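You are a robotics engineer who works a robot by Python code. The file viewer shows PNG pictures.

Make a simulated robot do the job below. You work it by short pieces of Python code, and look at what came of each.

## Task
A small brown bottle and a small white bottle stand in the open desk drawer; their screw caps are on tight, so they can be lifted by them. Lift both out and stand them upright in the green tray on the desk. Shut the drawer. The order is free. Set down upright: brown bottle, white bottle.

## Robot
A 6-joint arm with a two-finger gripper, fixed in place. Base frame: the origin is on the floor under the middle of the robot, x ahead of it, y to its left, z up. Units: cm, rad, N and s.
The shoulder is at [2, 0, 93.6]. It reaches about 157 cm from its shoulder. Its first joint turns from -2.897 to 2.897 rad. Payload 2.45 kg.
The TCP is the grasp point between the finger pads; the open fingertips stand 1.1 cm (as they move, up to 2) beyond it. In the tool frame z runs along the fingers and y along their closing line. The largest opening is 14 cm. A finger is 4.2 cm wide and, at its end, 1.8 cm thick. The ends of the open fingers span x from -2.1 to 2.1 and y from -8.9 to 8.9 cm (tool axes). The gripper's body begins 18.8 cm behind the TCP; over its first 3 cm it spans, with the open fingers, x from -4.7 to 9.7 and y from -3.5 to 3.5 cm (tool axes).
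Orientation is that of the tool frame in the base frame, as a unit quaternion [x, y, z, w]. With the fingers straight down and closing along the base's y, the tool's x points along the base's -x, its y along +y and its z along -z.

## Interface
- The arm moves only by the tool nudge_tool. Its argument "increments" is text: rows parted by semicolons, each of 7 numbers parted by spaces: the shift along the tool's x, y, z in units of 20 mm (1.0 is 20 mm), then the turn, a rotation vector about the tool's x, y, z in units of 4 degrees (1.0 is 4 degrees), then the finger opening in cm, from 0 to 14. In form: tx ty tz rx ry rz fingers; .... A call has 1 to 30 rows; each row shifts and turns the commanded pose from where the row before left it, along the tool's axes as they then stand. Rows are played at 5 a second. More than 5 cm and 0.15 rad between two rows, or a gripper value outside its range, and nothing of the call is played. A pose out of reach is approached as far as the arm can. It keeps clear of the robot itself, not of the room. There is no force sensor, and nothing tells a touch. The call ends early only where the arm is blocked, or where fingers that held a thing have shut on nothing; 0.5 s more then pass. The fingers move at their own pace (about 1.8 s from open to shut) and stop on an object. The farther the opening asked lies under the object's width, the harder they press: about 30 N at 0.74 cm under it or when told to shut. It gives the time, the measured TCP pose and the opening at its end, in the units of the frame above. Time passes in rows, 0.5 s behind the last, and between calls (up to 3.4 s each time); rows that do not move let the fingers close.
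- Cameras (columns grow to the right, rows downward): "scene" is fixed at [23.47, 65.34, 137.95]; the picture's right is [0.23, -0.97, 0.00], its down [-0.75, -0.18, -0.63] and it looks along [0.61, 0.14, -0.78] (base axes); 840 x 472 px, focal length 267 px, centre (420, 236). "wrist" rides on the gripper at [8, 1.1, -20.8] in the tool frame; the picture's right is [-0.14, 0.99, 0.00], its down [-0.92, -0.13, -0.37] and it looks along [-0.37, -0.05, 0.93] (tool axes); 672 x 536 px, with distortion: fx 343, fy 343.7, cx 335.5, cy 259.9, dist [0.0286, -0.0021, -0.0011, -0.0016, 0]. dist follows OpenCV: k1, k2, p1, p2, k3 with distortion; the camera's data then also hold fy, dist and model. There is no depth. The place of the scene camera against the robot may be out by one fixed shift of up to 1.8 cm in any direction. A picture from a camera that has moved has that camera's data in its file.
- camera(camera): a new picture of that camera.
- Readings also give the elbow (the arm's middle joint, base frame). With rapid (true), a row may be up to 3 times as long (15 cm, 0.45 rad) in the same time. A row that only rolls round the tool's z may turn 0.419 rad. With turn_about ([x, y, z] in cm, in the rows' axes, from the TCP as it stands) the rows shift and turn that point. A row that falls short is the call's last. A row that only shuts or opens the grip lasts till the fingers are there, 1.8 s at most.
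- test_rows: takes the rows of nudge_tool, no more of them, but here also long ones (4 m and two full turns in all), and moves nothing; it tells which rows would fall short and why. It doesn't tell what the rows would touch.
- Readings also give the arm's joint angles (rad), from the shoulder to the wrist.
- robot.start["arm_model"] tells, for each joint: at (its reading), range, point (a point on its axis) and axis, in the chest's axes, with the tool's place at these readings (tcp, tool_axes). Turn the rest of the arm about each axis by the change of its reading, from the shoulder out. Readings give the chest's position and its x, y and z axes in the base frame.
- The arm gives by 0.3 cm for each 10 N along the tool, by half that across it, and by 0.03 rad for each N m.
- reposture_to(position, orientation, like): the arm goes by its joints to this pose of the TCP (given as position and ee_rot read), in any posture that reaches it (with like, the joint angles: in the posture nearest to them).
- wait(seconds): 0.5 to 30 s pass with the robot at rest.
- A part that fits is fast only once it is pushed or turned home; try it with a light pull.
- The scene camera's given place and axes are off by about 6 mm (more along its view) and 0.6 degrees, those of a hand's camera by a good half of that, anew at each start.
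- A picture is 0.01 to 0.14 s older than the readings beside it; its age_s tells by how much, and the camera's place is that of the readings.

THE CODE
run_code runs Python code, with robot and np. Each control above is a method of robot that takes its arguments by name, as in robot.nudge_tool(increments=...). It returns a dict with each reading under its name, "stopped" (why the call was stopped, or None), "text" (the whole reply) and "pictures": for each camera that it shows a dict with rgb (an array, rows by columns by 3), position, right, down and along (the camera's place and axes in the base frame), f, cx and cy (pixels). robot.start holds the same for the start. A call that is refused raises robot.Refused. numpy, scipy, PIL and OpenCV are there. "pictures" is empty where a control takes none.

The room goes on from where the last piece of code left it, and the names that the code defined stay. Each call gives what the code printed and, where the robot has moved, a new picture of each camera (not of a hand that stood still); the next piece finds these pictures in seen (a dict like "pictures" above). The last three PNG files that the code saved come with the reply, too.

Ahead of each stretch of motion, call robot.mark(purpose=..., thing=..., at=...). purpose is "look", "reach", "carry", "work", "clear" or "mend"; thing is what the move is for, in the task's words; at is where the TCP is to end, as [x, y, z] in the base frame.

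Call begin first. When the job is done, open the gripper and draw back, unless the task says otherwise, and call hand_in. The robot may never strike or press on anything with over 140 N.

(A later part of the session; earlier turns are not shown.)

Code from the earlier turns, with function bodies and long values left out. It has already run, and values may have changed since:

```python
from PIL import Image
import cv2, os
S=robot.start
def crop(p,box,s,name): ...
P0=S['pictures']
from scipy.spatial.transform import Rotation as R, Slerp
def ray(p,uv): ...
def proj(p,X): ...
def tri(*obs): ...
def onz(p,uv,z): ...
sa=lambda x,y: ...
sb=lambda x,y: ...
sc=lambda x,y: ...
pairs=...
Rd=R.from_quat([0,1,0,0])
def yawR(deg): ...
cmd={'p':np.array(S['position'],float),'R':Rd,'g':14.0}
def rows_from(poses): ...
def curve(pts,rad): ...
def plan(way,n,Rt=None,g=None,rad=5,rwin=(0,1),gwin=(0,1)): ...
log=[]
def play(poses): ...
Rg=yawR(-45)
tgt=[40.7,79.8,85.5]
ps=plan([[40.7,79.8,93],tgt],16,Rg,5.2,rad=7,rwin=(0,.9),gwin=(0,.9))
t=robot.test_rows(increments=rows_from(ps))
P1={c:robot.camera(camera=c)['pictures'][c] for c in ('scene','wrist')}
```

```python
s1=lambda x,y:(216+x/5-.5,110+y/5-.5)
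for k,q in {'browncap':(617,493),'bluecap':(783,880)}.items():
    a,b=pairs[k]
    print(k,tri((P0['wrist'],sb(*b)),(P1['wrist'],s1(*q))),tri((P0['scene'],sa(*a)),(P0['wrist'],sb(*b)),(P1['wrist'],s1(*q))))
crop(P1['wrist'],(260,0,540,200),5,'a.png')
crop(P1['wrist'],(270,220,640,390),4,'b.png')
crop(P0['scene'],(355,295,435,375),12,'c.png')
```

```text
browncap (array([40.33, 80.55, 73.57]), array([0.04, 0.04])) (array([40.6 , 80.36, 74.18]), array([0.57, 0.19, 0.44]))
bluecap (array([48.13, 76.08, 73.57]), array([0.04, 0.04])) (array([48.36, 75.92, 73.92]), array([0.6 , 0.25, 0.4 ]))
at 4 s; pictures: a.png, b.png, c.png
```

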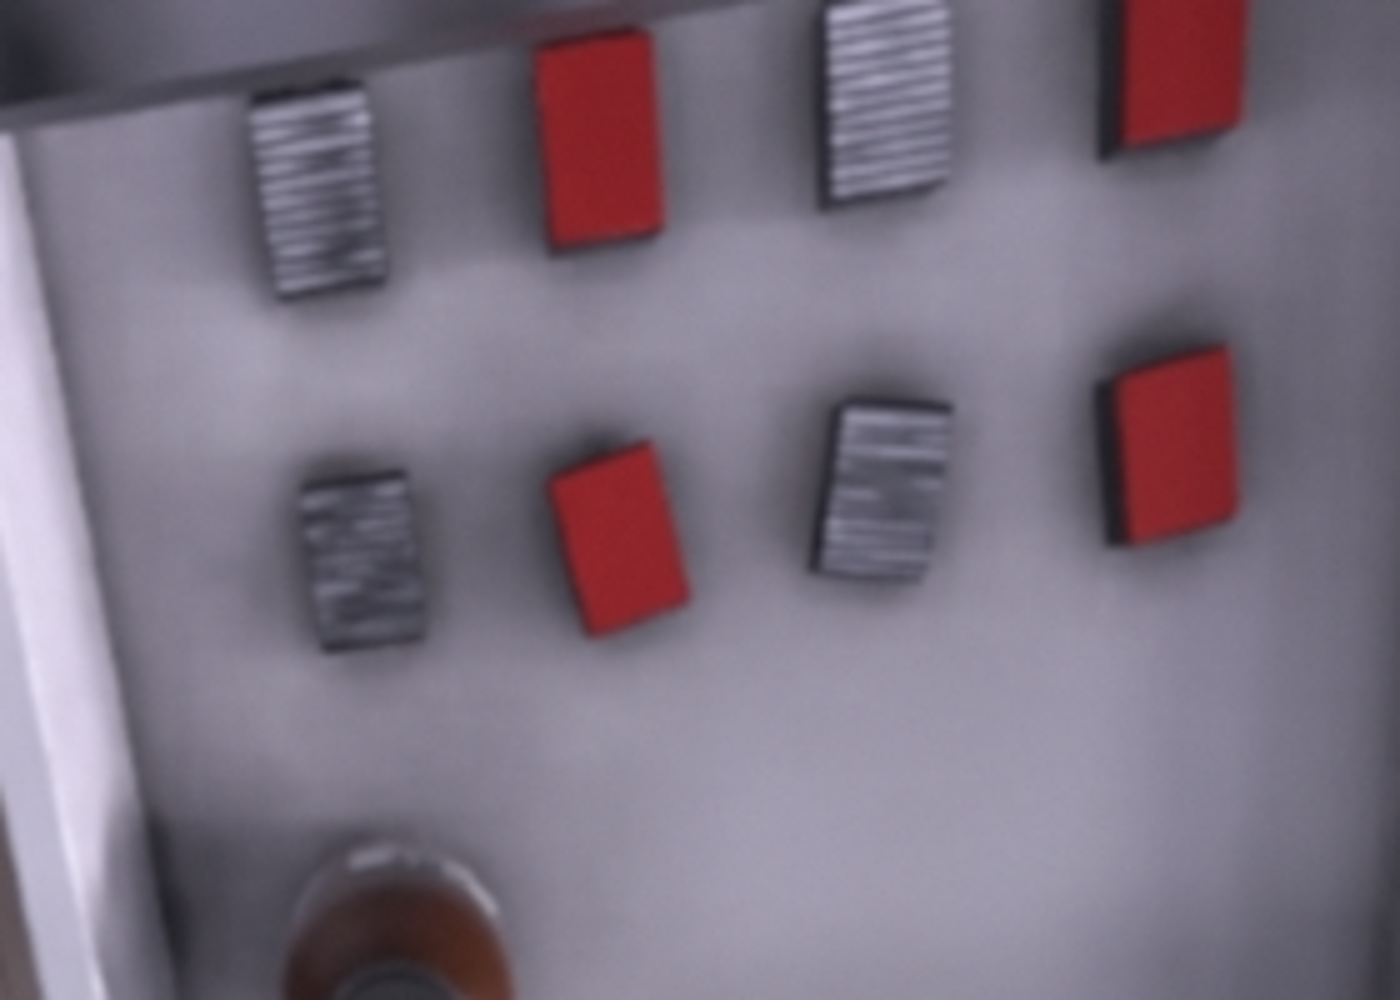

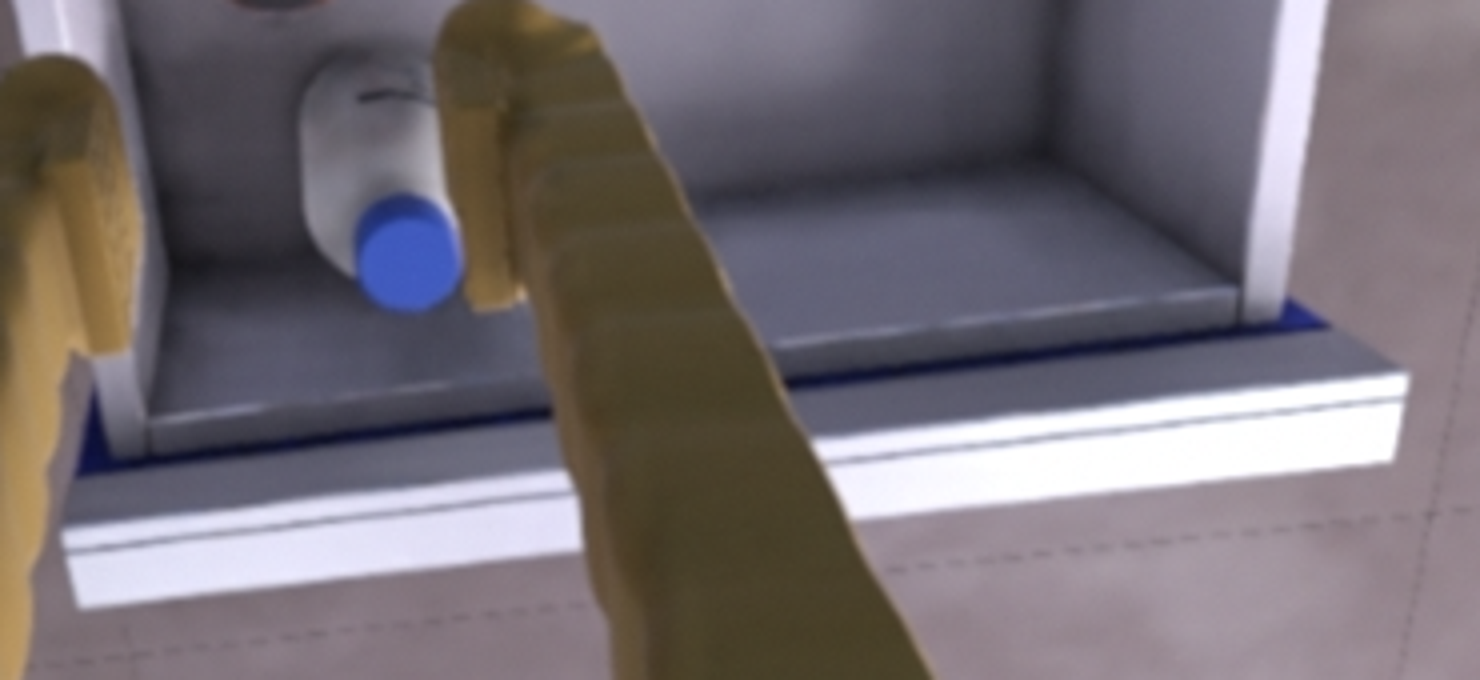

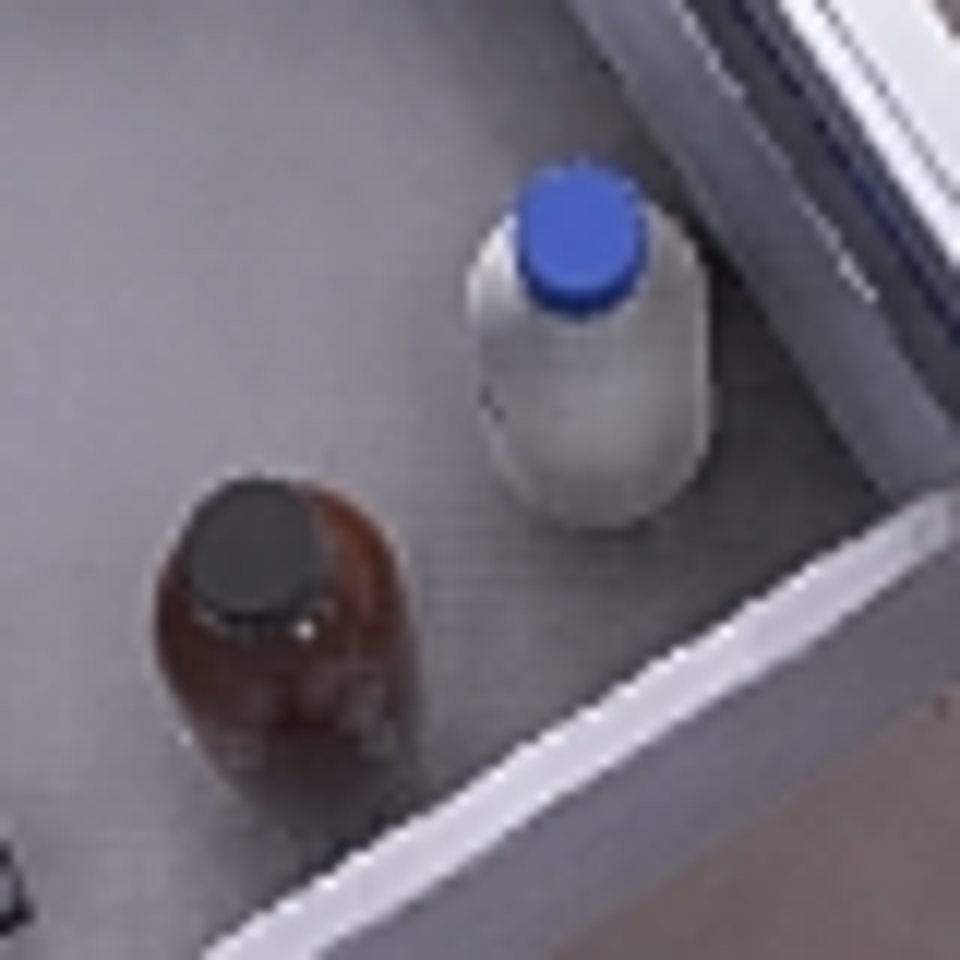

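```python
from scipy.optimize import least_squares
t1=lambda x,y:(260+x/5-.5,y/5-.5)
t2=lambda x,y:(270+x/4-.5,220+y/4-.5)
t3=lambda x,y:(355+x/12,295+y/12)
f0=lambda x,y:(170+x/4-.5,190+y/4-.5)
views={'s':P0['scene'],'w0':P0['wrist'],'w1':P1['wrist']}
obs={
'browncap':{'s':t3(256,545),'w0':sb(473,104),'w1':s1(617,493)},
'bluecap':{'s':t3(581,228),'w0':sb(367,350),'w1':s1(783,880)},
'red1':{'s':sa(330,481),'w0':sb(838,271),'w1':t1(1177,447)},
'red3':{'s':sa(409,668),'w0':sb(651,84),'w1':t1(620,540)},
'grey1':{'s':sa(367,574),'w0':sb(745,174),'w1':t1(885,492)},
'grey2':{'s':sa(444,772),'w1':t1(364,562)},
'red2c':{'s':sa(227,519),'w0':sb(956,167),'w1':t1(1240,124)},
'fAo':{'s':sa(637,81),'w0':sb(668,877),'w1':t2(1394,461)},
'fAi':{'s':sa(599,99),'w0':sb(702,840),'w1':t2(1409,373)},
'fBo':{'s':sa(981,569),'w0':sb(39,372),'w1':t2(80,609)},
'fBi':{'s':sa(934,600),'w0':sb(80,312),'w1':t2(62,529)},
}
def Rcam(p): return R.from_matrix(np.array([p['right'],p['down'],p['along']]).T)
Rct=Rd.inv()*Rcam(P0['wrist']); pct=Rd.inv().apply(P0['wrist']['position']-np.array(S['position']))
print(pct,Rct.as_matrix().T.round(4).tolist())
R1=R.from_quat(log[0]['ee_rot'])
Rct1=R1.inv()*Rcam(P1['wrist']); pct1=R1.inv().apply(P1['wrist']['position']-np.array(log[0]['position']))
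print(pct1,Rct1.as_matrix().T.round(4).tolist())
def mk(p,pos,Rc):
    q=dict(p);M=Rc.as_matrix();q.update(position=np.array(pos),right=M[:,0],down=M[:,1],along=M[:,2]);return q
def adj(p,e):
    Rc=Rcam(p);return mk(p,p['position']+Rc.apply(e[:3]),Rc*R.from_rotvec(np.radians(e[3:6])))
toolcam=mk(P0['wrist'],pct,Rct)
fing=[[f0(228,330),f0(279,521),f0(1126,207),f0(1136,415)],[s1(372,751),s1(432,988),s1(826,686),s1(864,938)]]
def BA(extra=None,verbose=True):
    names=list(obs);wv=[v for v in views if v!='s']
    X0=[tri(*[(views[v],uv) for v,uv in obs[k].items()])[0] for k in names]
    x0=np.r_[np.zeros(12),[1.6,7,-2,2.6,-2],np.zeros(6*len(wv)),np.ravel(X0)]
    def unpack(x):
        cams={'s':adj(views['s'],x[:6])}
        for i,v in enumerate(wv): cams[v]=adj(views[v],x[6:12]+x[17+6*i:23+6*i])
        return cams,dict(zip(names,x[17+6*len(wv):].reshape(-1,3)))
    def res(x):
        cams,X=unpack(x);o=[x[:3]/1.0,x[3:6]/.4,x[6:9]/.25,x[9:12]/.25]
        for i in range(len(wv)): o+= [x[17+6*i:20+6*i]/.05,x[20+6*i:23+6*i]/.06]
        for k in names:
            for v,uv in obs[k].items(): o.append((proj(cams[v],X[k])-uv)/.4)
        tc=adj(toolcam,x[6:12]);w=x[12]
        for j in range(2):
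            h,z=x[13+2*j:15+2*j]
            for P,uv in zip([(w,-h,z),(-w,-h,z),(w,h,z),(-w,h,z)],fing[j]): o.append((proj(tc,P)-uv)/.7)
        o.append([(x[13]-7)/.15,(x[15]-2.6)/.15])
        if extra: o.append(extra(cams,X))
        return np.concatenate(o)
    sol=least_squares(res,x0,loss='soft_l1')
    cams,X=unpack(sol.x)
    sd=np.sqrt(np.diag(np.linalg.inv(sol.jac.T@sol.jac)))
    if verbose:
        print('cost',sol.cost,'scene',sol.x[:6],'wrist',sol.x[6:12],'+-',sd[6:12],'fing',sol.x[12:17])
        for i,k in enumerate(names): print(k,X[k],'+-',sd[17+6*len(wv)+3*i:][:3],[np.round(np.linalg.norm(proj(cams[v],X[k])-uv),1) for v,uv in obs[k].items()])
    return sol.x,cams,X
xs,cams,X=BA()
print('floorA',tri((cams['s'],sa(620,255)),(cams['w0'],sb(598,712)),(cams['w1'],t2(1050,158))))
```

```text
[  8.1    1.01 -20.87] [[-0.137, 0.9906, -0.0013], [-0.9205, -0.1278, -0.3692], [-0.3659, -0.0494, 0.9294]]
[  8.29   1.04 -20.57] [[-0.1415, 0.9899, 0.0001], [-0.9202, -0.1315, -0.3688], [-0.365, -0.0523, 0.9295]]
cost 22.503450876567868 scene [-0.55  0.66 -0.93 -0.13 -0.04 -0.05] wrist [-0.17 -0.36 -0.07 -0.03 -0.13  0.25] +- [0.08 0.27 0.26 0.18 0.2  0.15] fing [ 1.6   6.36 -2.9   2.65 -2.35]
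browncap [40.05 80.61 73.02] +- [0.14 0.16 0.4 ] [np.float64(0.4), np.float64(0.5), np.float64(0.2)]
bluecap [47.9  76.06 73.09] +- [0.16 0.16 0.37] [np.float64(0.1), np.float64(0.6), np.float64(0.4)]
red1 [47.38 99.94 63.25] +- [0.15 0.21 0.53] [np.float64(0.1), np.float64(0.3), np.float64(0.2)]
red3 [38.66 91.17 63.08] +- [0.14 0.18 0.51] [np.float64(0.1), np.float64(0.2), np.float64(0.1)]
grey1 [42.79 95.46 63.23] +- [0.14 0.19 0.52] [np.float64(0.2), np.float64(0.1), np.float64(0.0)]
grey2 [34.24 87.29 63.23] +- [0.15 0.18 0.57] [np.float64(0.1), np.float64(0.0)]
red2c [ 44.01 104.88  63.11] +- [0.15 0.25 0.59] [np.float64(0.4), np.float64(0.1), np.float64(0.2)]
fAo [71.54 87.76 75.02] +- [0.18 0.17 0.36] [np.float64(0.5), np.float64(1.4), np.float64(0.2)]
fAi [70.2  89.68 74.49] +- [0.18 0.17 0.37] [np.float64(0.1), np.float64(0.3), np.float64(0.1)]
fBo [46.74 62.46 74.45] +- [0.16 0.16 0.33] [np.float64(0.2), np.float64(0.2), np.float64(0.1)]
fBi [44.83 64.4  74.4 ] +- [0.16 0.16 0.34] [np.float64(0.3), np.float64(0.4), np.float64(0.2)]
floorA (array([65.9 , 88.56, 63.84]), array([0.44, 0.25, 0.21]))
at 4 s; pictures: none, as the robot has not moved
```

```python
def BA(extra=None,verbose=True):
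    names=list(obs);wv=[v for v in views if v!='s']
    X0=[tri(*[(views[v],uv) for v,uv in obs[k].items()])[0] for k in names]
    x0=np.r_[np.zeros(12),[1.6,7,-2,2.6,-2],np.zeros(6*len(wv)),np.ravel(X0)]
    def unpack(x):
        cams={'s':adj(views['s'],x[:6])}
        for i,v in enumerate(wv): cams[v]=adj(views[v],x[6:12]+x[17+6*i:23+6*i])
        return cams,dict(zip(names,x[17+6*len(wv):].reshape(-1,3)))
    def res(x):
        cams,X=unpack(x);o=[x[:3]/.8,x[3:6]/.4,x[6:9]/.22,x[9:12]/.22]
        for i in range(len(wv)): o+= [x[17+6*i:20+6*i]/.08,x[20+6*i:23+6*i]/.12]
        for k in names:
            for v,uv in obs[k].items(): o.append((proj(cams[v],X[k])-uv)/.4)
        tc=adj(toolcam,x[6:12]);w=x[12]
        for j in range(2):
            h,z=x[13+2*j:15+2*j]
            for P,uv in zip([(w,-h,z),(-w,-h,z),(w,h,z),(-w,h,z)],fing[j]): o.append((proj(tc,P)-uv)/.7)
        if extra: o.append(extra(cams,X))
        return np.concatenate(o)
    sol=least_squares(res,x0,loss='soft_l1',f_scale=2)
    cams,X=unpack(sol.x)
    sd=np.sqrt(np.diag(np.linalg.inv(sol.jac.T@sol.jac)))
    if verbose:
        print('cost',sol.cost,'scene',sol.x[:6],'wrist',sol.x[6:12],'+-',sd[6:12],'fing',sol.x[12:17])
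        for i,k in enumerate(names): print(k,X[k],'+-',sd[17+6*len(wv)+3*i:][:3],np.array([np.linalg.norm(proj(cams[v],X[k])-uv) for v,uv in obs[k].items()]))
    return sol.x,cams,X
toolcam=mk(P0['wrist'],[8,1.1,-20.8],Rct)
def ex(cams,X):
    z=np.array([X[k][2] for k in('red1','red3','red2c')]);z2=np.array([X[k][2] for k in('fAi','fBi','fBo')])
    return np.r_[(z-z.mean())/.05,(z2-z2.mean())/.05]
xs,cams,X=BA(ex)
from PIL import ImageDraw
def overlay(p,rgb,box,s,curves,name,off=None):
    off=(.5 if 'dist' in p else 0) if off is None else off
    im=Image.fromarray(rgb).crop(box);im=im.resize((im.width*s,im.height*s),Image.BICUBIC);d=ImageDraw.Draw(im)
    for C in curves:
        q=[tuple((proj(p,P)+off-box[:2])*s) for P in C];d.line(q,fill=(255,255,0),width=1)
    im.save(name)
def circ(c,z,r): return [(c[0]+r*np.cos(a),c[1]+r*np.sin(a),z) for a in np.linspace(0,2*np.pi,40)]
cv=[]
for k in('browncap','bluecap'):
    c=X[k];cv+=[circ(c,c[2],1.36),circ(c,c[2]-1.4,1.36),circ(c,c[2]-4,2.5),circ(c,c[2]-10.8,2.5)]
overlay(cams['s'],P0['scene']['rgb'],(355,295,435,375),12,cv,'a.png')
overlay(cams['w1'],P1['wrist']['rgb'],(300,155,410,305),7,cv,'b.png')
overlay(cams['w0'],P0['wrist']['rgb'],(370,5,470,120),9,cv,'c.png')
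```

```text
cost 21.032047283863914 scene [-0.32  0.5  -0.85 -0.17 -0.06 -0.1 ] wrist [-0.25 -0.03  0.01  0.06 -0.14  0.22] +- [0.06 0.19 0.21 0.16 0.16 0.13] fing [ 1.53  6.07 -3.69  2.53 -3.15]
browncap [40.2  80.39 73.15] +- [0.17 0.15 0.34] [0.38 0.31 0.18]
bluecap [48.05 75.85 73.19] +- [0.17 0.15 0.32] [0.13 0.53 0.37]
red1 [47.54 99.79 63.15] +- [0.19 0.23 0.45] [0.13 0.36 0.18]
red3 [38.8  90.95 63.14] +- [0.18 0.19 0.44] [0.06 0.35 0.22]
grey1 [42.94 95.25 63.26] +- [0.18 0.21 0.46] [0.2  0.05 0.07]
grey2 [34.39 87.05 63.36] +- [0.19 0.18 0.53] [0.05 0.02]
red2c [ 44.15 104.69  63.13] +- [0.19 0.26 0.45] [0.39 0.13 0.11]
fAo [71.68 87.58 75.09] +- [0.2  0.18 0.33] [0.47 0.96 0.29]
fAi [70.37 89.49 74.51] +- [0.2  0.18 0.3 ] [0.19 0.05 0.03]
fBo [46.91 62.27 74.51] +- [0.18 0.16 0.3 ] [0.17 0.05 0.1 ]
fBi [44.99 64.22 74.5 ] +- [0.18 0.15 0.3 ] [0.27 0.34 0.18]
at 4 s; pictures: a.png, b.png, c.png
```

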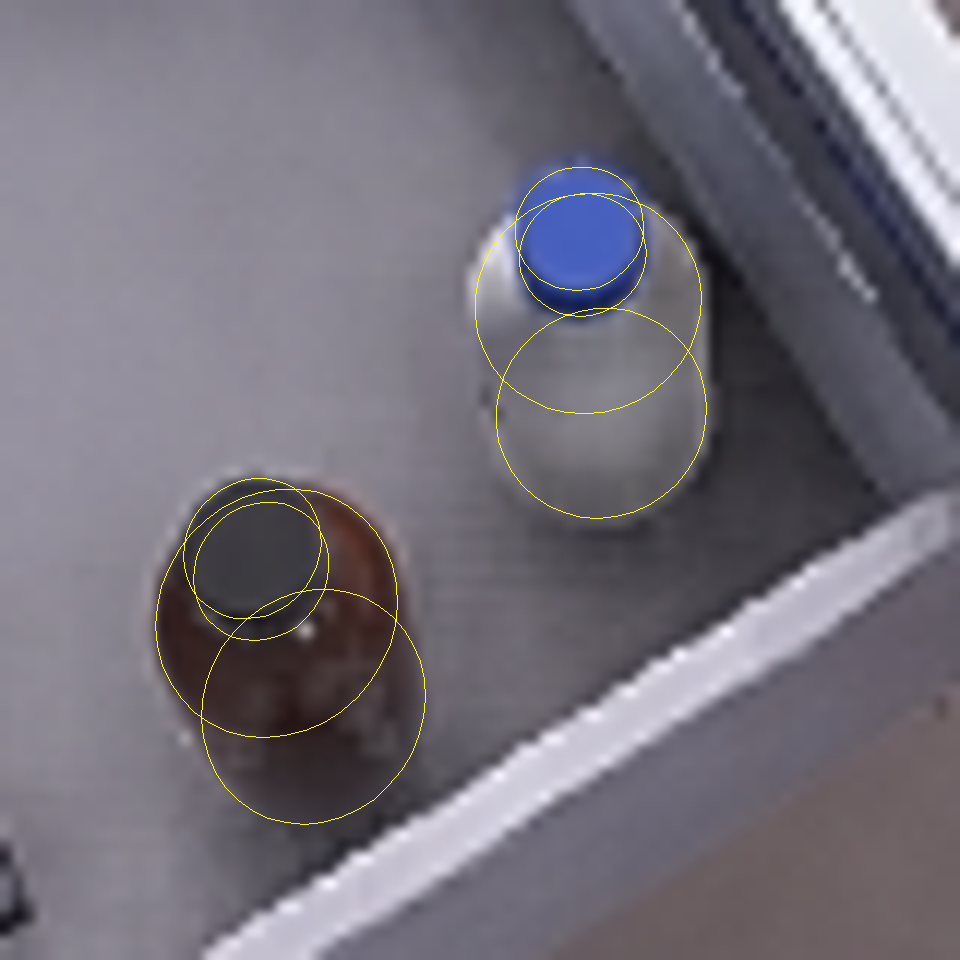

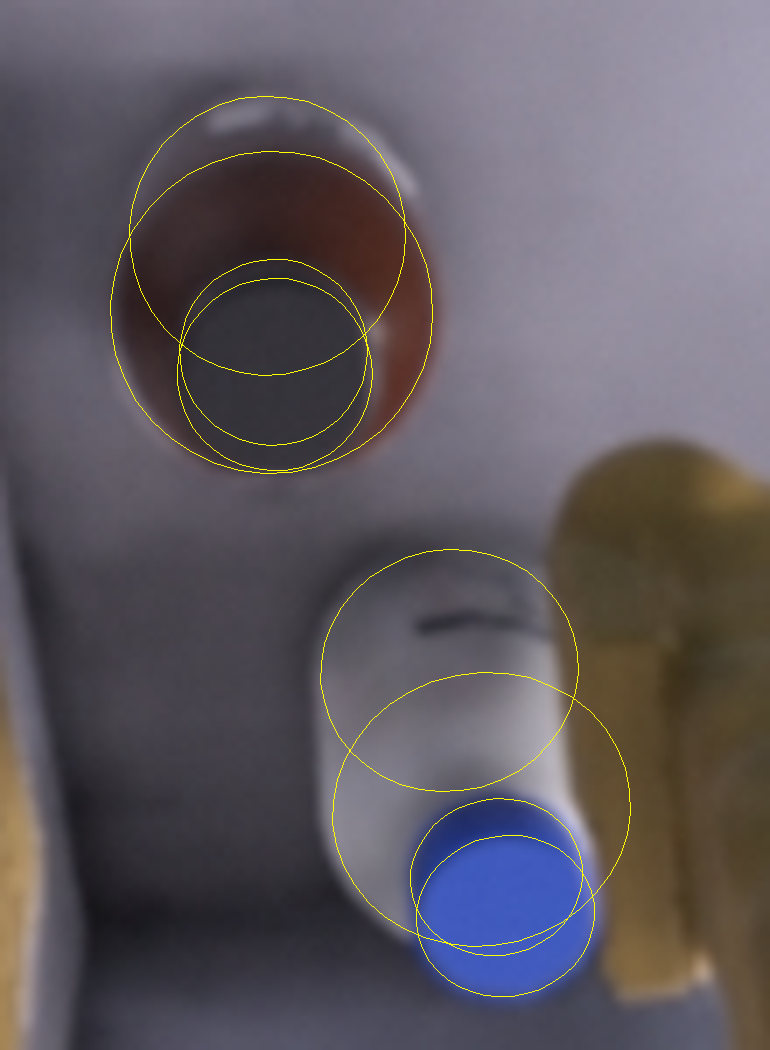

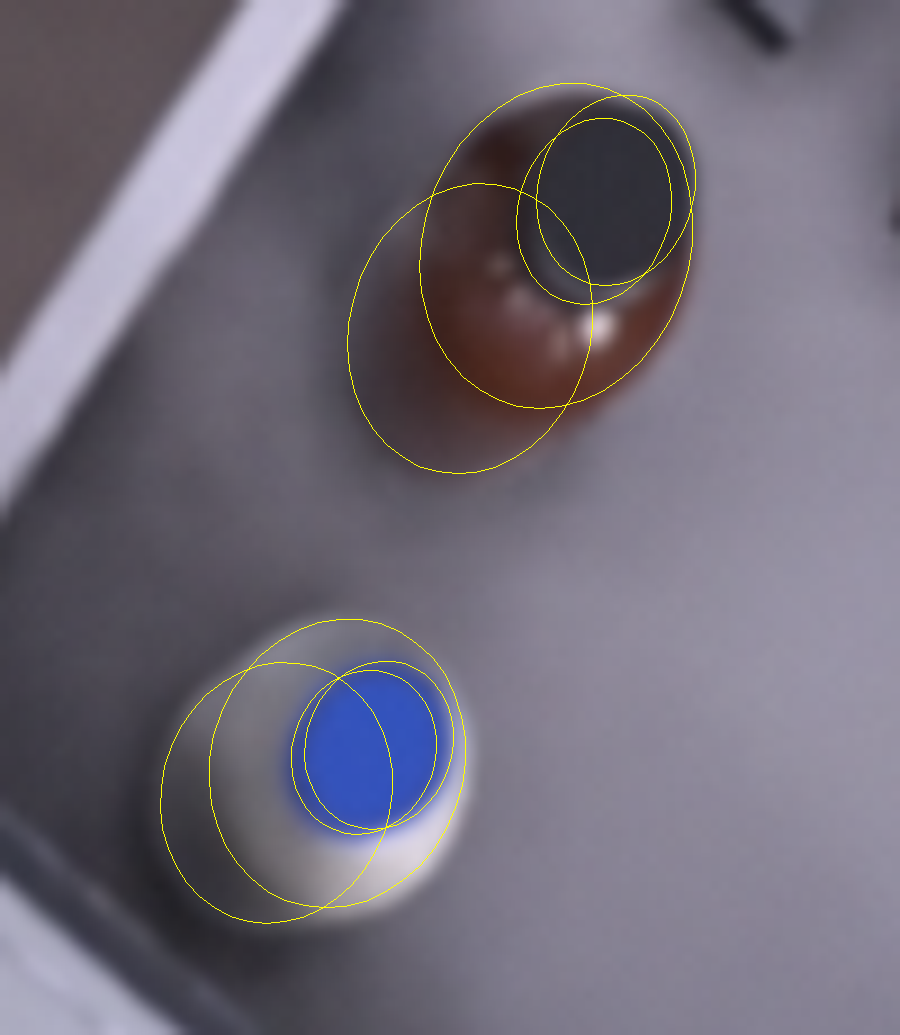

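```python
tgt=np.array([40.22,80.4,72.95])
robot.mark(purpose='reach',thing='brown bottle',at=tgt.tolist())
r=play(plan([[40.22,80.4,78],tgt],9,rad=3))
def snap(): return {c:robot.camera(camera=c)['pictures'][c] for c in ('scene','wrist')}
P2=snap()
w2=adj(P2['wrist'],xs[6:12])
overlay(w2,P2['wrist']['rgb'],(256,160,436,360),6,cv,'a.png')
```

```text
time: 6.0
position: [40.16, 80.45, 72.89]
ee_rot: [0.381, 0.924, 0.001, 0.001]
grip_width: 5.19
joint angles: [-1.129, 0.712, 0.0, 1.717, -0.003, 0.71, 1.916]
elbow: [23.12, 44.82, 143.49]
joints allow a turn about the tool's z of: [1.047, -4.887]
chest position: [-0.02, -0.02, 93.64]
chest axes: [[1.0, -0.0002, -0.0001], [0.0002, 1.0, -0.0002], [0.0001, 0.0002, 1.0]]
stopped None cmd [40.22 80.4  72.95] err [-0.06  0.05 -0.06] rot err deg [ 0.06 -0.15  0.18]
at 6 s; pictures: scene, wrist, a.png
```

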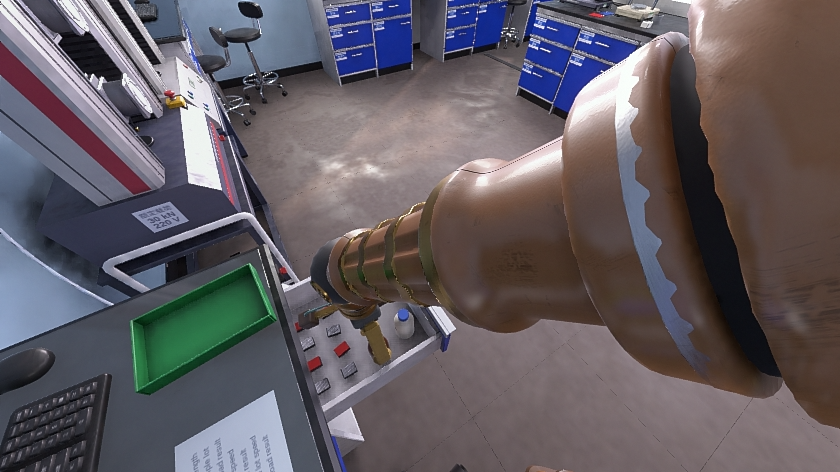

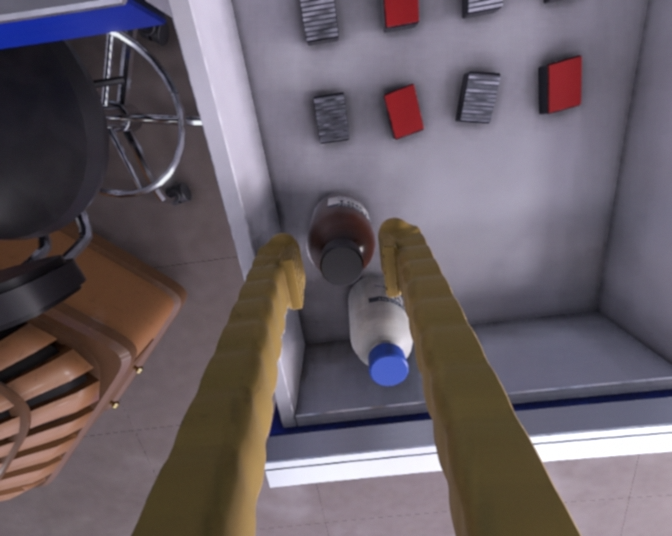

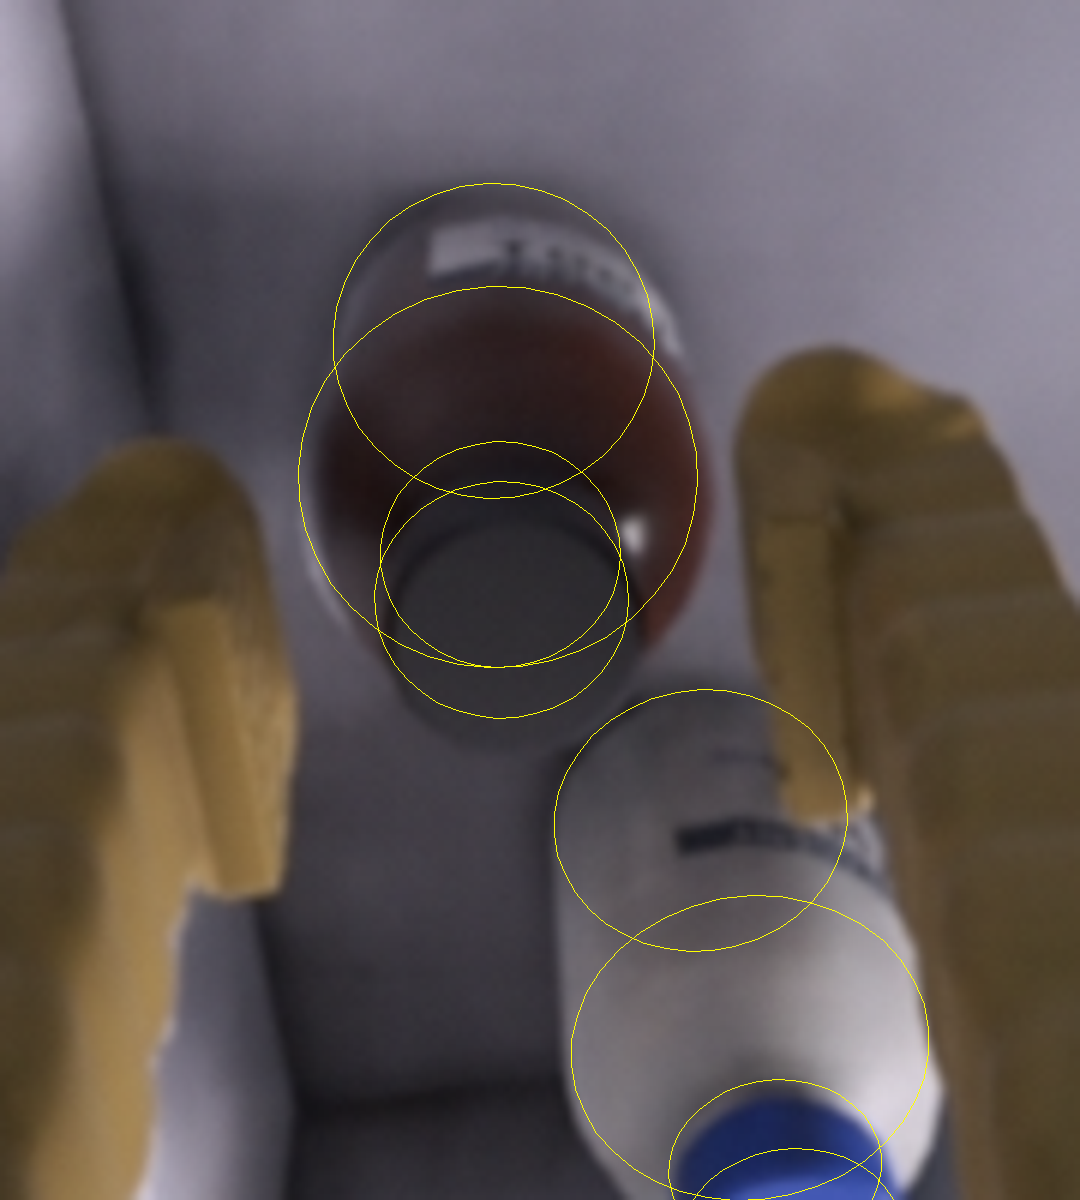

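```python
R2=R.from_quat(log[1]['ee_rot'])
print(R2.inv().apply(P2['wrist']['position']-np.array(log[1]['position'])), (R2.inv()*Rcam(P2['wrist'])).as_matrix().T.round(4).tolist())
def blob(p,uv,kind,rad=35):
    im=p['rgb'].astype(float)
    f={'red':im[...,0]-im[...,1],'blue':im[...,2]-im[...,0]}[kind]
    u,v=int(round(uv[0])),int(round(uv[1]))
    m=(f>0.5*np.median(f[v-1:v+2,u-1:u+2])).astype(np.uint8)
    n,lab,st,ce=cv2.connectedComponentsWithStats(m)
    return tuple(ce[lab[v,u]]+(0 if 'dist' in p else .5))
for k in('red1','red3'):
    for v in obs[k]: print(k,v,obs[k][v],blob(views[v],obs[k][v],'red'))
print(blob(P2['wrist'],(564,84),'red'),blob(P2['wrist'],(404,111),'red'))
crop(P2['wrist'],(250,330,450,500),6,'a.png')
crop(P2['wrist'],(290,0,600,160),4,'b.png')
```

```text
[  7.94   1.19 -20.76] [[-0.1393, 0.9903, 0.0003], [-0.92, -0.1293, -0.37], [-0.3664, -0.0519, 0.929]]
red1 s (326.0, 311.2) (np.float64(325.75), np.float64(311.10869565217394))
red1 w0 (529.0, 67.25) (np.float64(529.7024221453287), np.float64(67.719723183391))
red1 w1 (494.9, 88.9) (np.float64(495.27415143603133), np.float64(88.64229765013054))
red3 s (341.8, 348.6) (np.float64(341.5083333333333), np.float64(348.8666666666667))
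red3 w0 (482.25, 20.5) (np.float64(482.2608695652174), np.float64(20.25465838509317))
red3 w1 (383.5, 107.5) (np.float64(383.6375176304654), np.float64(107.40761636107193))
(np.float64(564.6265137029956), np.float64(83.90630975143404)) (np.float64(403.84206798866853), np.float64(111.26983002832861))
at 6 s; pictures: a.png, b.png
```

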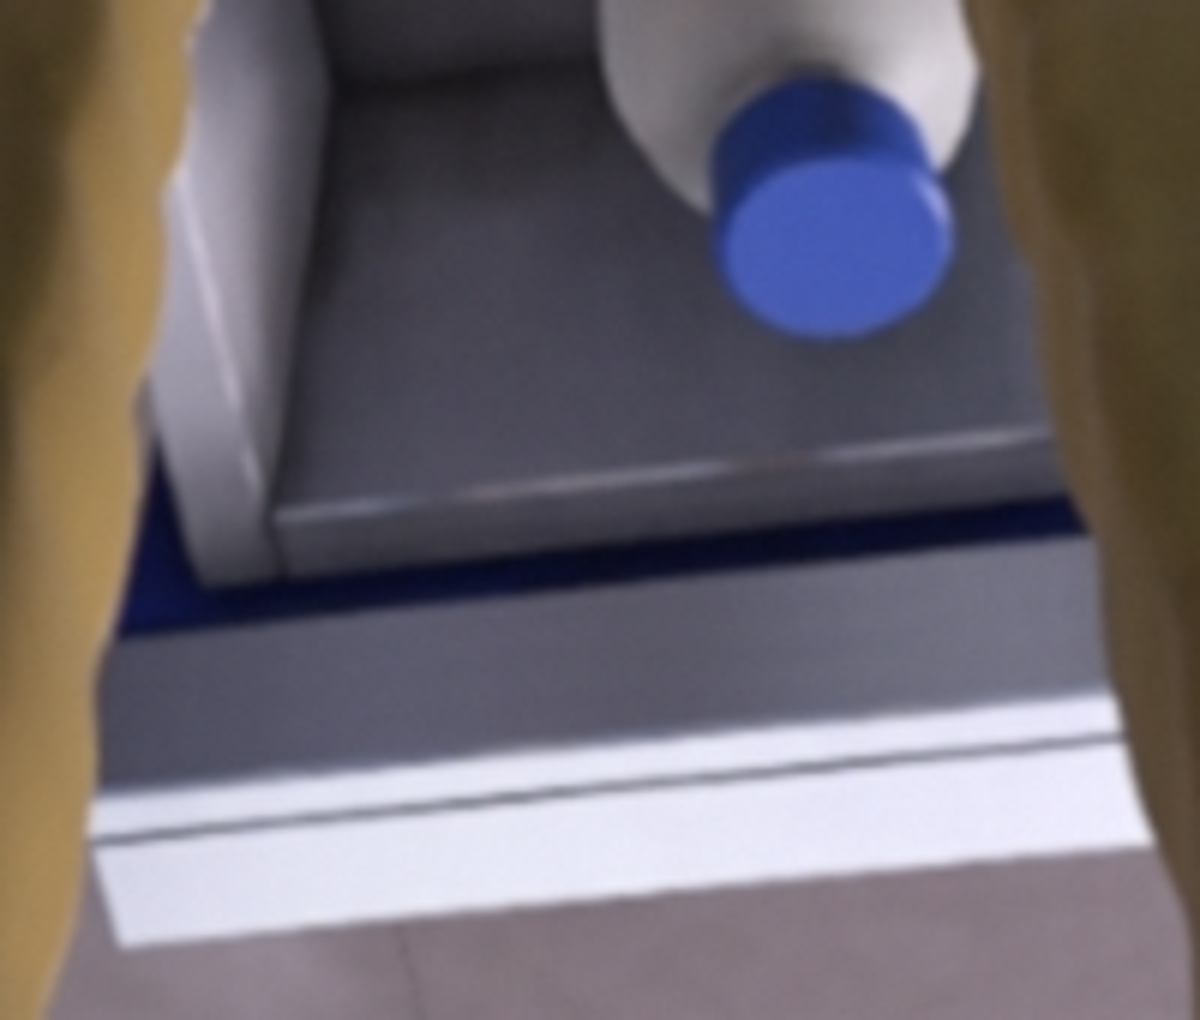

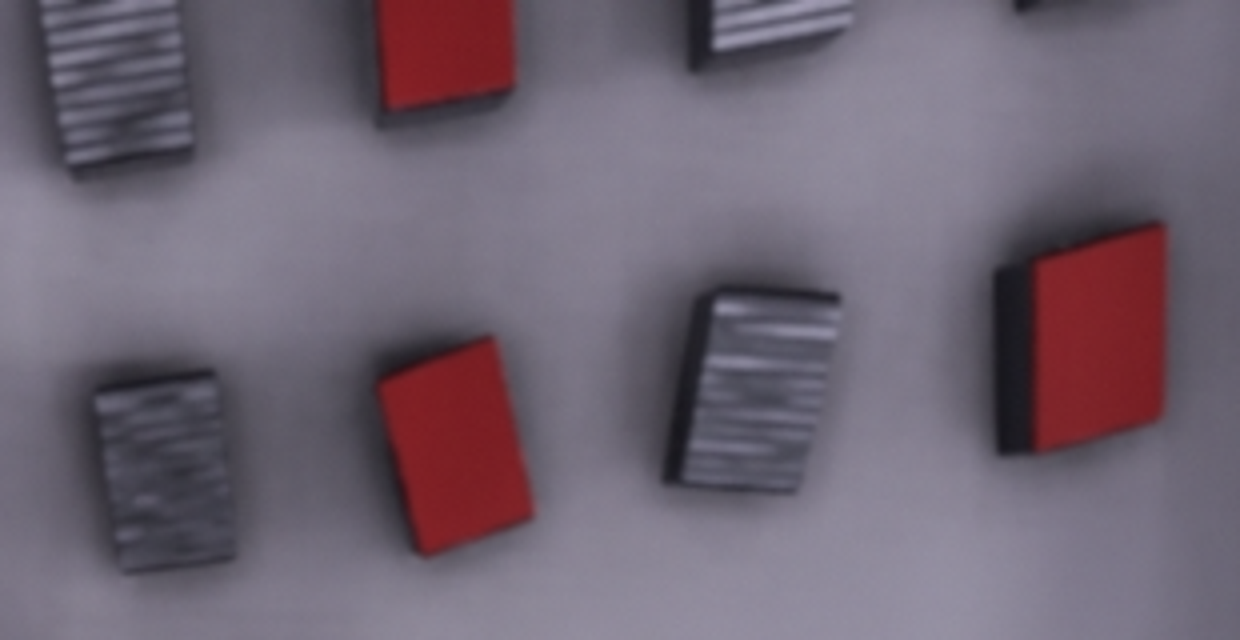

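```python
u2=lambda x,y:(250+x/6-.5,330+y/6-.5)
v2=lambda x,y:(290+x/4-.5,y/4-.5)
Rctm=R.concatenate([Rct,Rct1,R2.inv()*Rcam(P2['wrist'])]).mean()
pctm=np.array([8.03,1.1,-20.78])
toolcam=mk(P0['wrist'],pctm,Rctm)
def fuse(p,r,c=None):
    Rt=R.from_quat(r['ee_rot']);t=np.array(r['position']) if c is None else (np.array(r['position'])+c)/2
    return mk(p,.25*p['position']+.75*(t+Rt.apply(pctm)),R.concatenate([Rcam(p),Rt*Rctm]).mean())
views['w0']=fuse(P0['wrist'],S);views['w1']=fuse(P1['wrist'],log[0],[40.7,79.8,85.5]);views['w2']=fuse(P2['wrist'],log[1],cmd['p'])
obs['browncap']['w2']=(256+513/6-.5,160+634/6-.5)
obs['bluecap']['w2']=u2(837,246)
obs['red1']['w2']=(564,84);obs['red3']['w2']=(404,111)
obs['grey1']['w2']=v2(760,390);obs['grey2']['w2']=v2(166,474)
obs['fBo']['w2']=u2(121,948)
for k in('red1','red3'):
    for v in obs[k]: obs[k][v]=blob(views[v],obs[k][v],'red')
del obs['fAo']['w0']
xs,cams,X=BA(ex)
zt=X['red1'][2]
def drop(p,top,uv):
    o,d=ray(p,uv);t=((np.array(top[:2])-o[:2])@d[:2])/(d[:2]@d[:2]);return o+t*d
for a,b in [((1033,454),(997,455)),((1032,259),(995,270)),((679,487),(664,485))]:
    T=onz(cams['w2'],v2(*a),zt);print(T,drop(cams['w2'],T,v2(*b)))
print('floorA',tri((cams['s'],sa(620,255)),(cams['w0'],sb(598,712)),(cams['w1'],t2(1050,158)),(cams['w2'],(599,311))))
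# edge lines: plane from scene, rays from wrist
def edge(pa,uv1,uv2,pb,uvs):
    o,d1=ray(pa,uv1);_,d2=ray(pa,uv2);n=np.cross(d1,d2);out=[]
    for uv in uvs:
        o2,d=ray(pb,uv);out.append(o2+d*((o-o2)@n)/(d@n))
    return np.array(out)
e0=lambda x,y:(572+x/10-.5,y/10-.5)
es=lambda x,y:(235+x/10,235+y/10)
print('desk rim top front',edge(cams['s'],es(280,95),(290+435/10,380+915/10),cams['w0'],[e0(620,0),e0(1000,450)]))
print('desk rim inner',edge(cams['s'],es(235,140),(290+338/10,380+915/10),cams['w0'],[e0(695,0),e0(1000,350)]))
print('desk lower',edge(cams['s'],es(325,100),(290+510/10,380+915/10),cams['w0'],[e0(500,0),e0(915,490)]))
print('tray bottom',edge(cams['s'],es(205,345),es(418,850),cams['w0'],[e0(885,0),e0(1000,140)]))
```

```text
cost 16.18678409957991 scene [-0.31  0.32 -0.6  -0.17  0.02 -0.09] wrist [-0.2  -0.    0.02  0.06 -0.16  0.16] +- [0.06 0.18 0.21 0.15 0.15 0.12] fing [ 1.53  6.06 -3.68  2.52 -3.14]
browncap [40.4  80.28 73.49] +- [0.13 0.14 0.27] [0.41 0.41 0.14 0.11]
bluecap [48.21 75.78 73.45] +- [0.14 0.13 0.26] [0.21 0.62 0.31 0.17]
red1 [47.7  99.58 63.58] +- [0.15 0.19 0.34] [0.16 0.13 0.14 0.05]
red3 [38.98 90.75 63.58] +- [0.14 0.16 0.34] [0.32 0.22 0.02 0.15]
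grey1 [43.09 95.04 63.62] +- [0.14 0.17 0.36] [0.24 0.05 0.21 0.18]
grey2 [34.61 86.85 63.89] +- [0.14 0.15 0.45] [0.06 0.26 0.17]
red2c [ 44.29 104.37  63.57] +- [0.15 0.2  0.35] [0.32 0.14 0.13]
fAo [72.12 87.43 74.95] +- [0.39 0.16 0.42] [0.09 0.02]
fAi [70.33 89.33 74.83] +- [0.16 0.16 0.26] [0.03 0.22 0.1 ]
fBo [47.06 62.28 74.84] +- [0.15 0.14 0.25] [0.14 0.17 0.04 0.13]
fBi [45.16 64.21 74.82] +- [0.15 0.14 0.25] [0.28 0.37 0.18]
[48.29 97.47 63.58] [48.28 97.49 62.28]
[45.6  99.66 63.58] [45.61 99.66 62.31]
[43.06 92.86 63.58] [43.04 92.9  62.63]
floorA (array([66.21, 88.35, 63.9 ]), array([0.52, 0.27, 0.16, 0.21]))
desk rim top front [[ 42.75 104.14  80.13]
 [ 48.87 110.28  80.04]]
desk rim inner [[ 42.6  106.61  78.12]
 [ 47.52 111.47  78.29]]
desk lower [[ 42.53 102.41  80.39]
 [ 49.18 109.11  80.21]]
tray bottom [[ 43.13 108.57  78.83]
 [ 44.95 110.94  78.23]]
at 6 s; pictures: none, as the robot has not moved
```

```python
traypx=[sc(*q) for q in [(748,215),(848,474),(182,860),(152,503)]]
T=np.array([onz(cams['s'],q,82.6) for q in traypx]);print(T,T.mean(0),np.linalg.norm(T-np.roll(T,1,0),axis=1))
print(drop(cams['s'],T[1],sc(883,501)),drop(cams['s'],T[2],sc(250,873)))
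robot.mark(purpose='reach',thing='brown bottle',at=cmd['p'].tolist())
r=play([(cmd['p'],cmd['R'],0.0)])
P3=snap()
crop(P3['wrist'],(256,160,436,360),6,'a.png')
tc=T.mean(0)[:2];ax=(T[2]+T[3]-T[0]-T[1])[:2];ax/=np.linalg.norm(ax)
pb=tc+4.2*ax;print(pb,ax)
ps=plan([[*cmd['p'][:2],100],[*pb,100],[*pb,95.5]],26,rad=[11,6])
print(robot.test_rows(increments=rows_from(ps))['text'])
```

```text
[[ 48.5  114.79  82.6 ]
 [ 37.79 102.34  82.6 ]
 [ 19.23 117.49  82.6 ]
 [ 29.81 130.39  82.6 ]] [ 33.84 116.25  82.6 ] [24.35 16.42 23.95 16.69]
[ 37.93 102.29  79.27] [ 19.28 117.49  79.49]
time: 7.2
position: [40.18, 80.48, 72.88]
ee_rot: [0.381, 0.924, 0.002, 0.001]
grip_width: 2.9
joint angles: [-1.129, 0.712, 0.0, 1.717, -0.003, 0.71, 1.916]
elbow: [23.12, 44.82, 143.49]
joints allow a turn about the tool's z of: [1.047, -4.887]
chest position: [-0.03, -0.02, 93.64]
chest axes: [[1.0, -0.0002, -0.0001], [0.0002, 1.0, -0.0002], [0.0001, 0.0002, 1.0]]
stopped None cmd [40.22 80.4  72.95] err [-0.04  0.08 -0.07] rot err deg [ 0.17 -0.19  0.18]
[ 30.6  118.93] [-0.77  0.64]
would fall short: row 22, 23 (row 22: the arm is stretched; short by 1.8 cm and 0.0 rad; no clear posture reaches the last pose from here; it does with the tool turned by [0.524, 0.0, 0.0] rad about the base axes)
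at 7 s; pictures: scene, wrist, a.png
```

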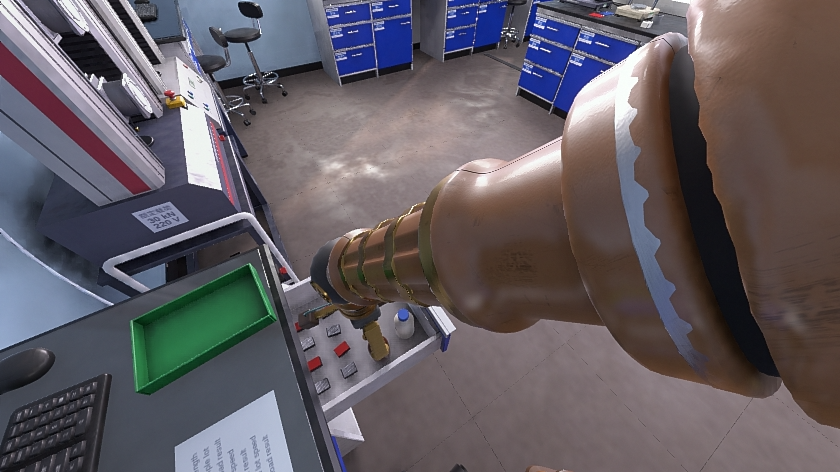

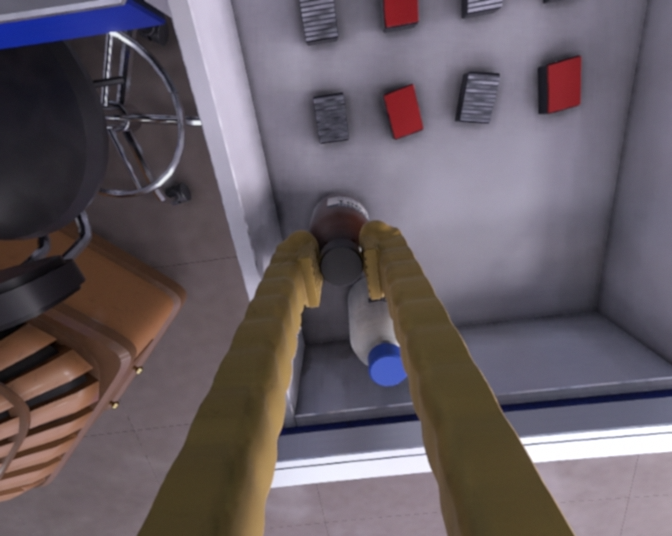

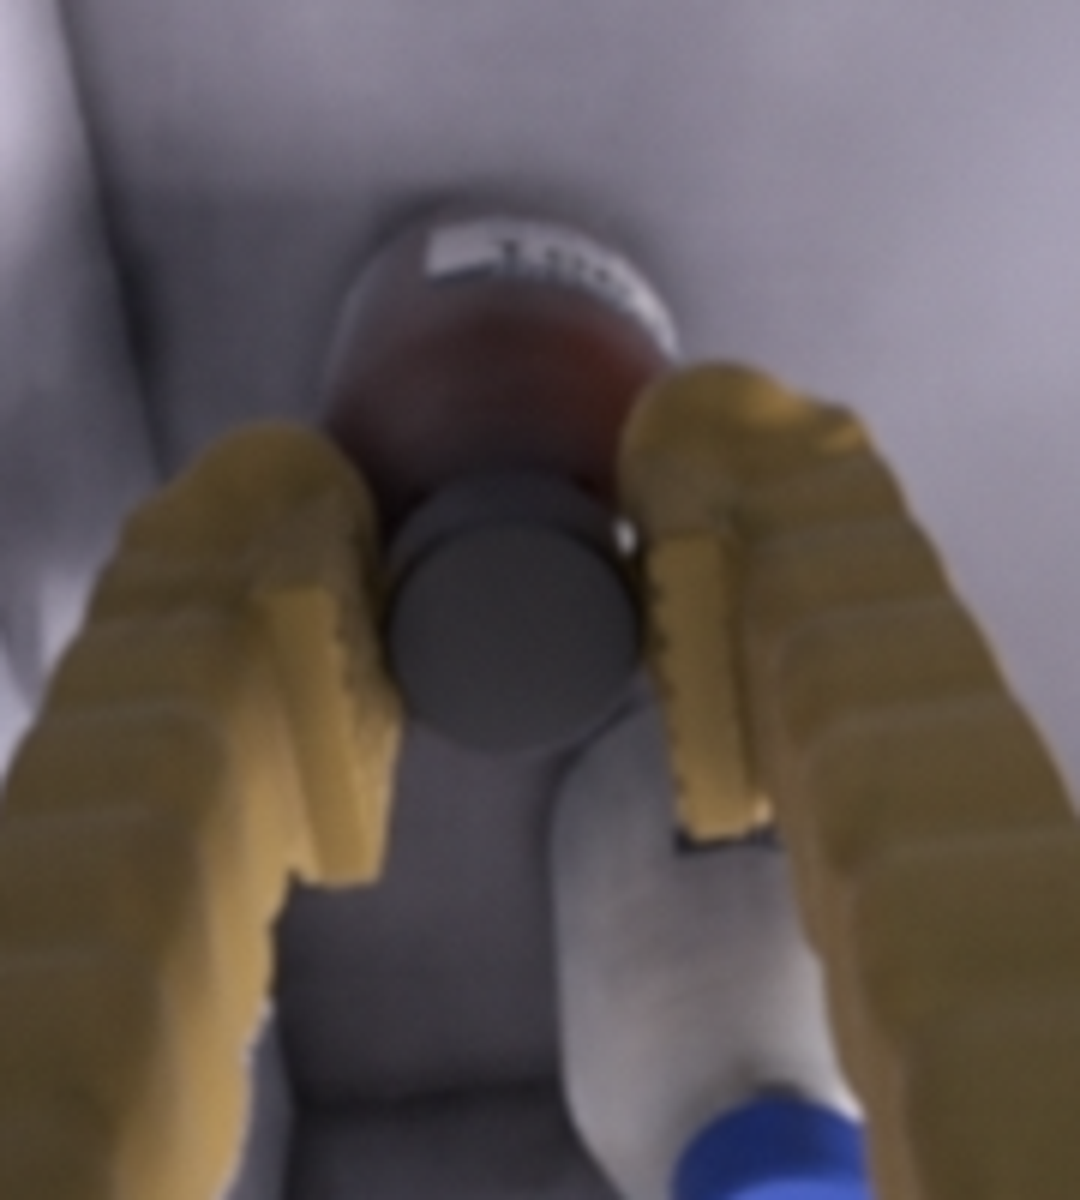

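```python
Lx=(T[2]-T[1])[:2];Lx/=np.linalg.norm(Lx);Wx=np.array([Lx[1],-Lx[0]])
pb=T[1,:2]+13.5*Lx+5.2*Wx;print(pb)
ps=plan([[*cmd['p'][:2],98],[*pb,98],[*pb,95]],26,rad=[11,5])
t=robot.test_rows(increments=rows_from(ps))['text'];print(t)
if 'every row' in t:
    robot.mark(purpose='carry',thing='brown bottle',at=[*pb.tolist(),90.0])
    r=play(ps);P4=snap()
    crop(P4['wrist'],(256,160,436,360),6,'a.png')
    crop(P4['wrist'],(0,0,672,536),2,'b.png')
```

```text
[ 30.62 114.91]
every row is in reach
time: 12.7
position: [30.66, 114.82, 96.5]
ee_rot: [0.381, 0.924, 0.002, 0.001]
grip_width: 2.9
joint angles: [-1.326, 1.051, 0.0, 0.529, -0.003, 1.56, 2.112]
elbow: [17.12, 61.49, 124.16]
joints allow a turn about the tool's z of: [0.873, -5.061]
chest position: [-0.03, -0.04, 93.64]
chest axes: [[1.0, -0.0002, 0.0], [0.0002, 1.0, 0.0001], [0.0, -0.0001, 1.0]]
stopped None cmd [ 30.62 114.91  95.  ] err [ 0.04 -0.09  1.5 ] rot err deg [ 0.17 -0.19  0.18]
at 13 s; pictures: scene, wrist, a.png, b.png
```

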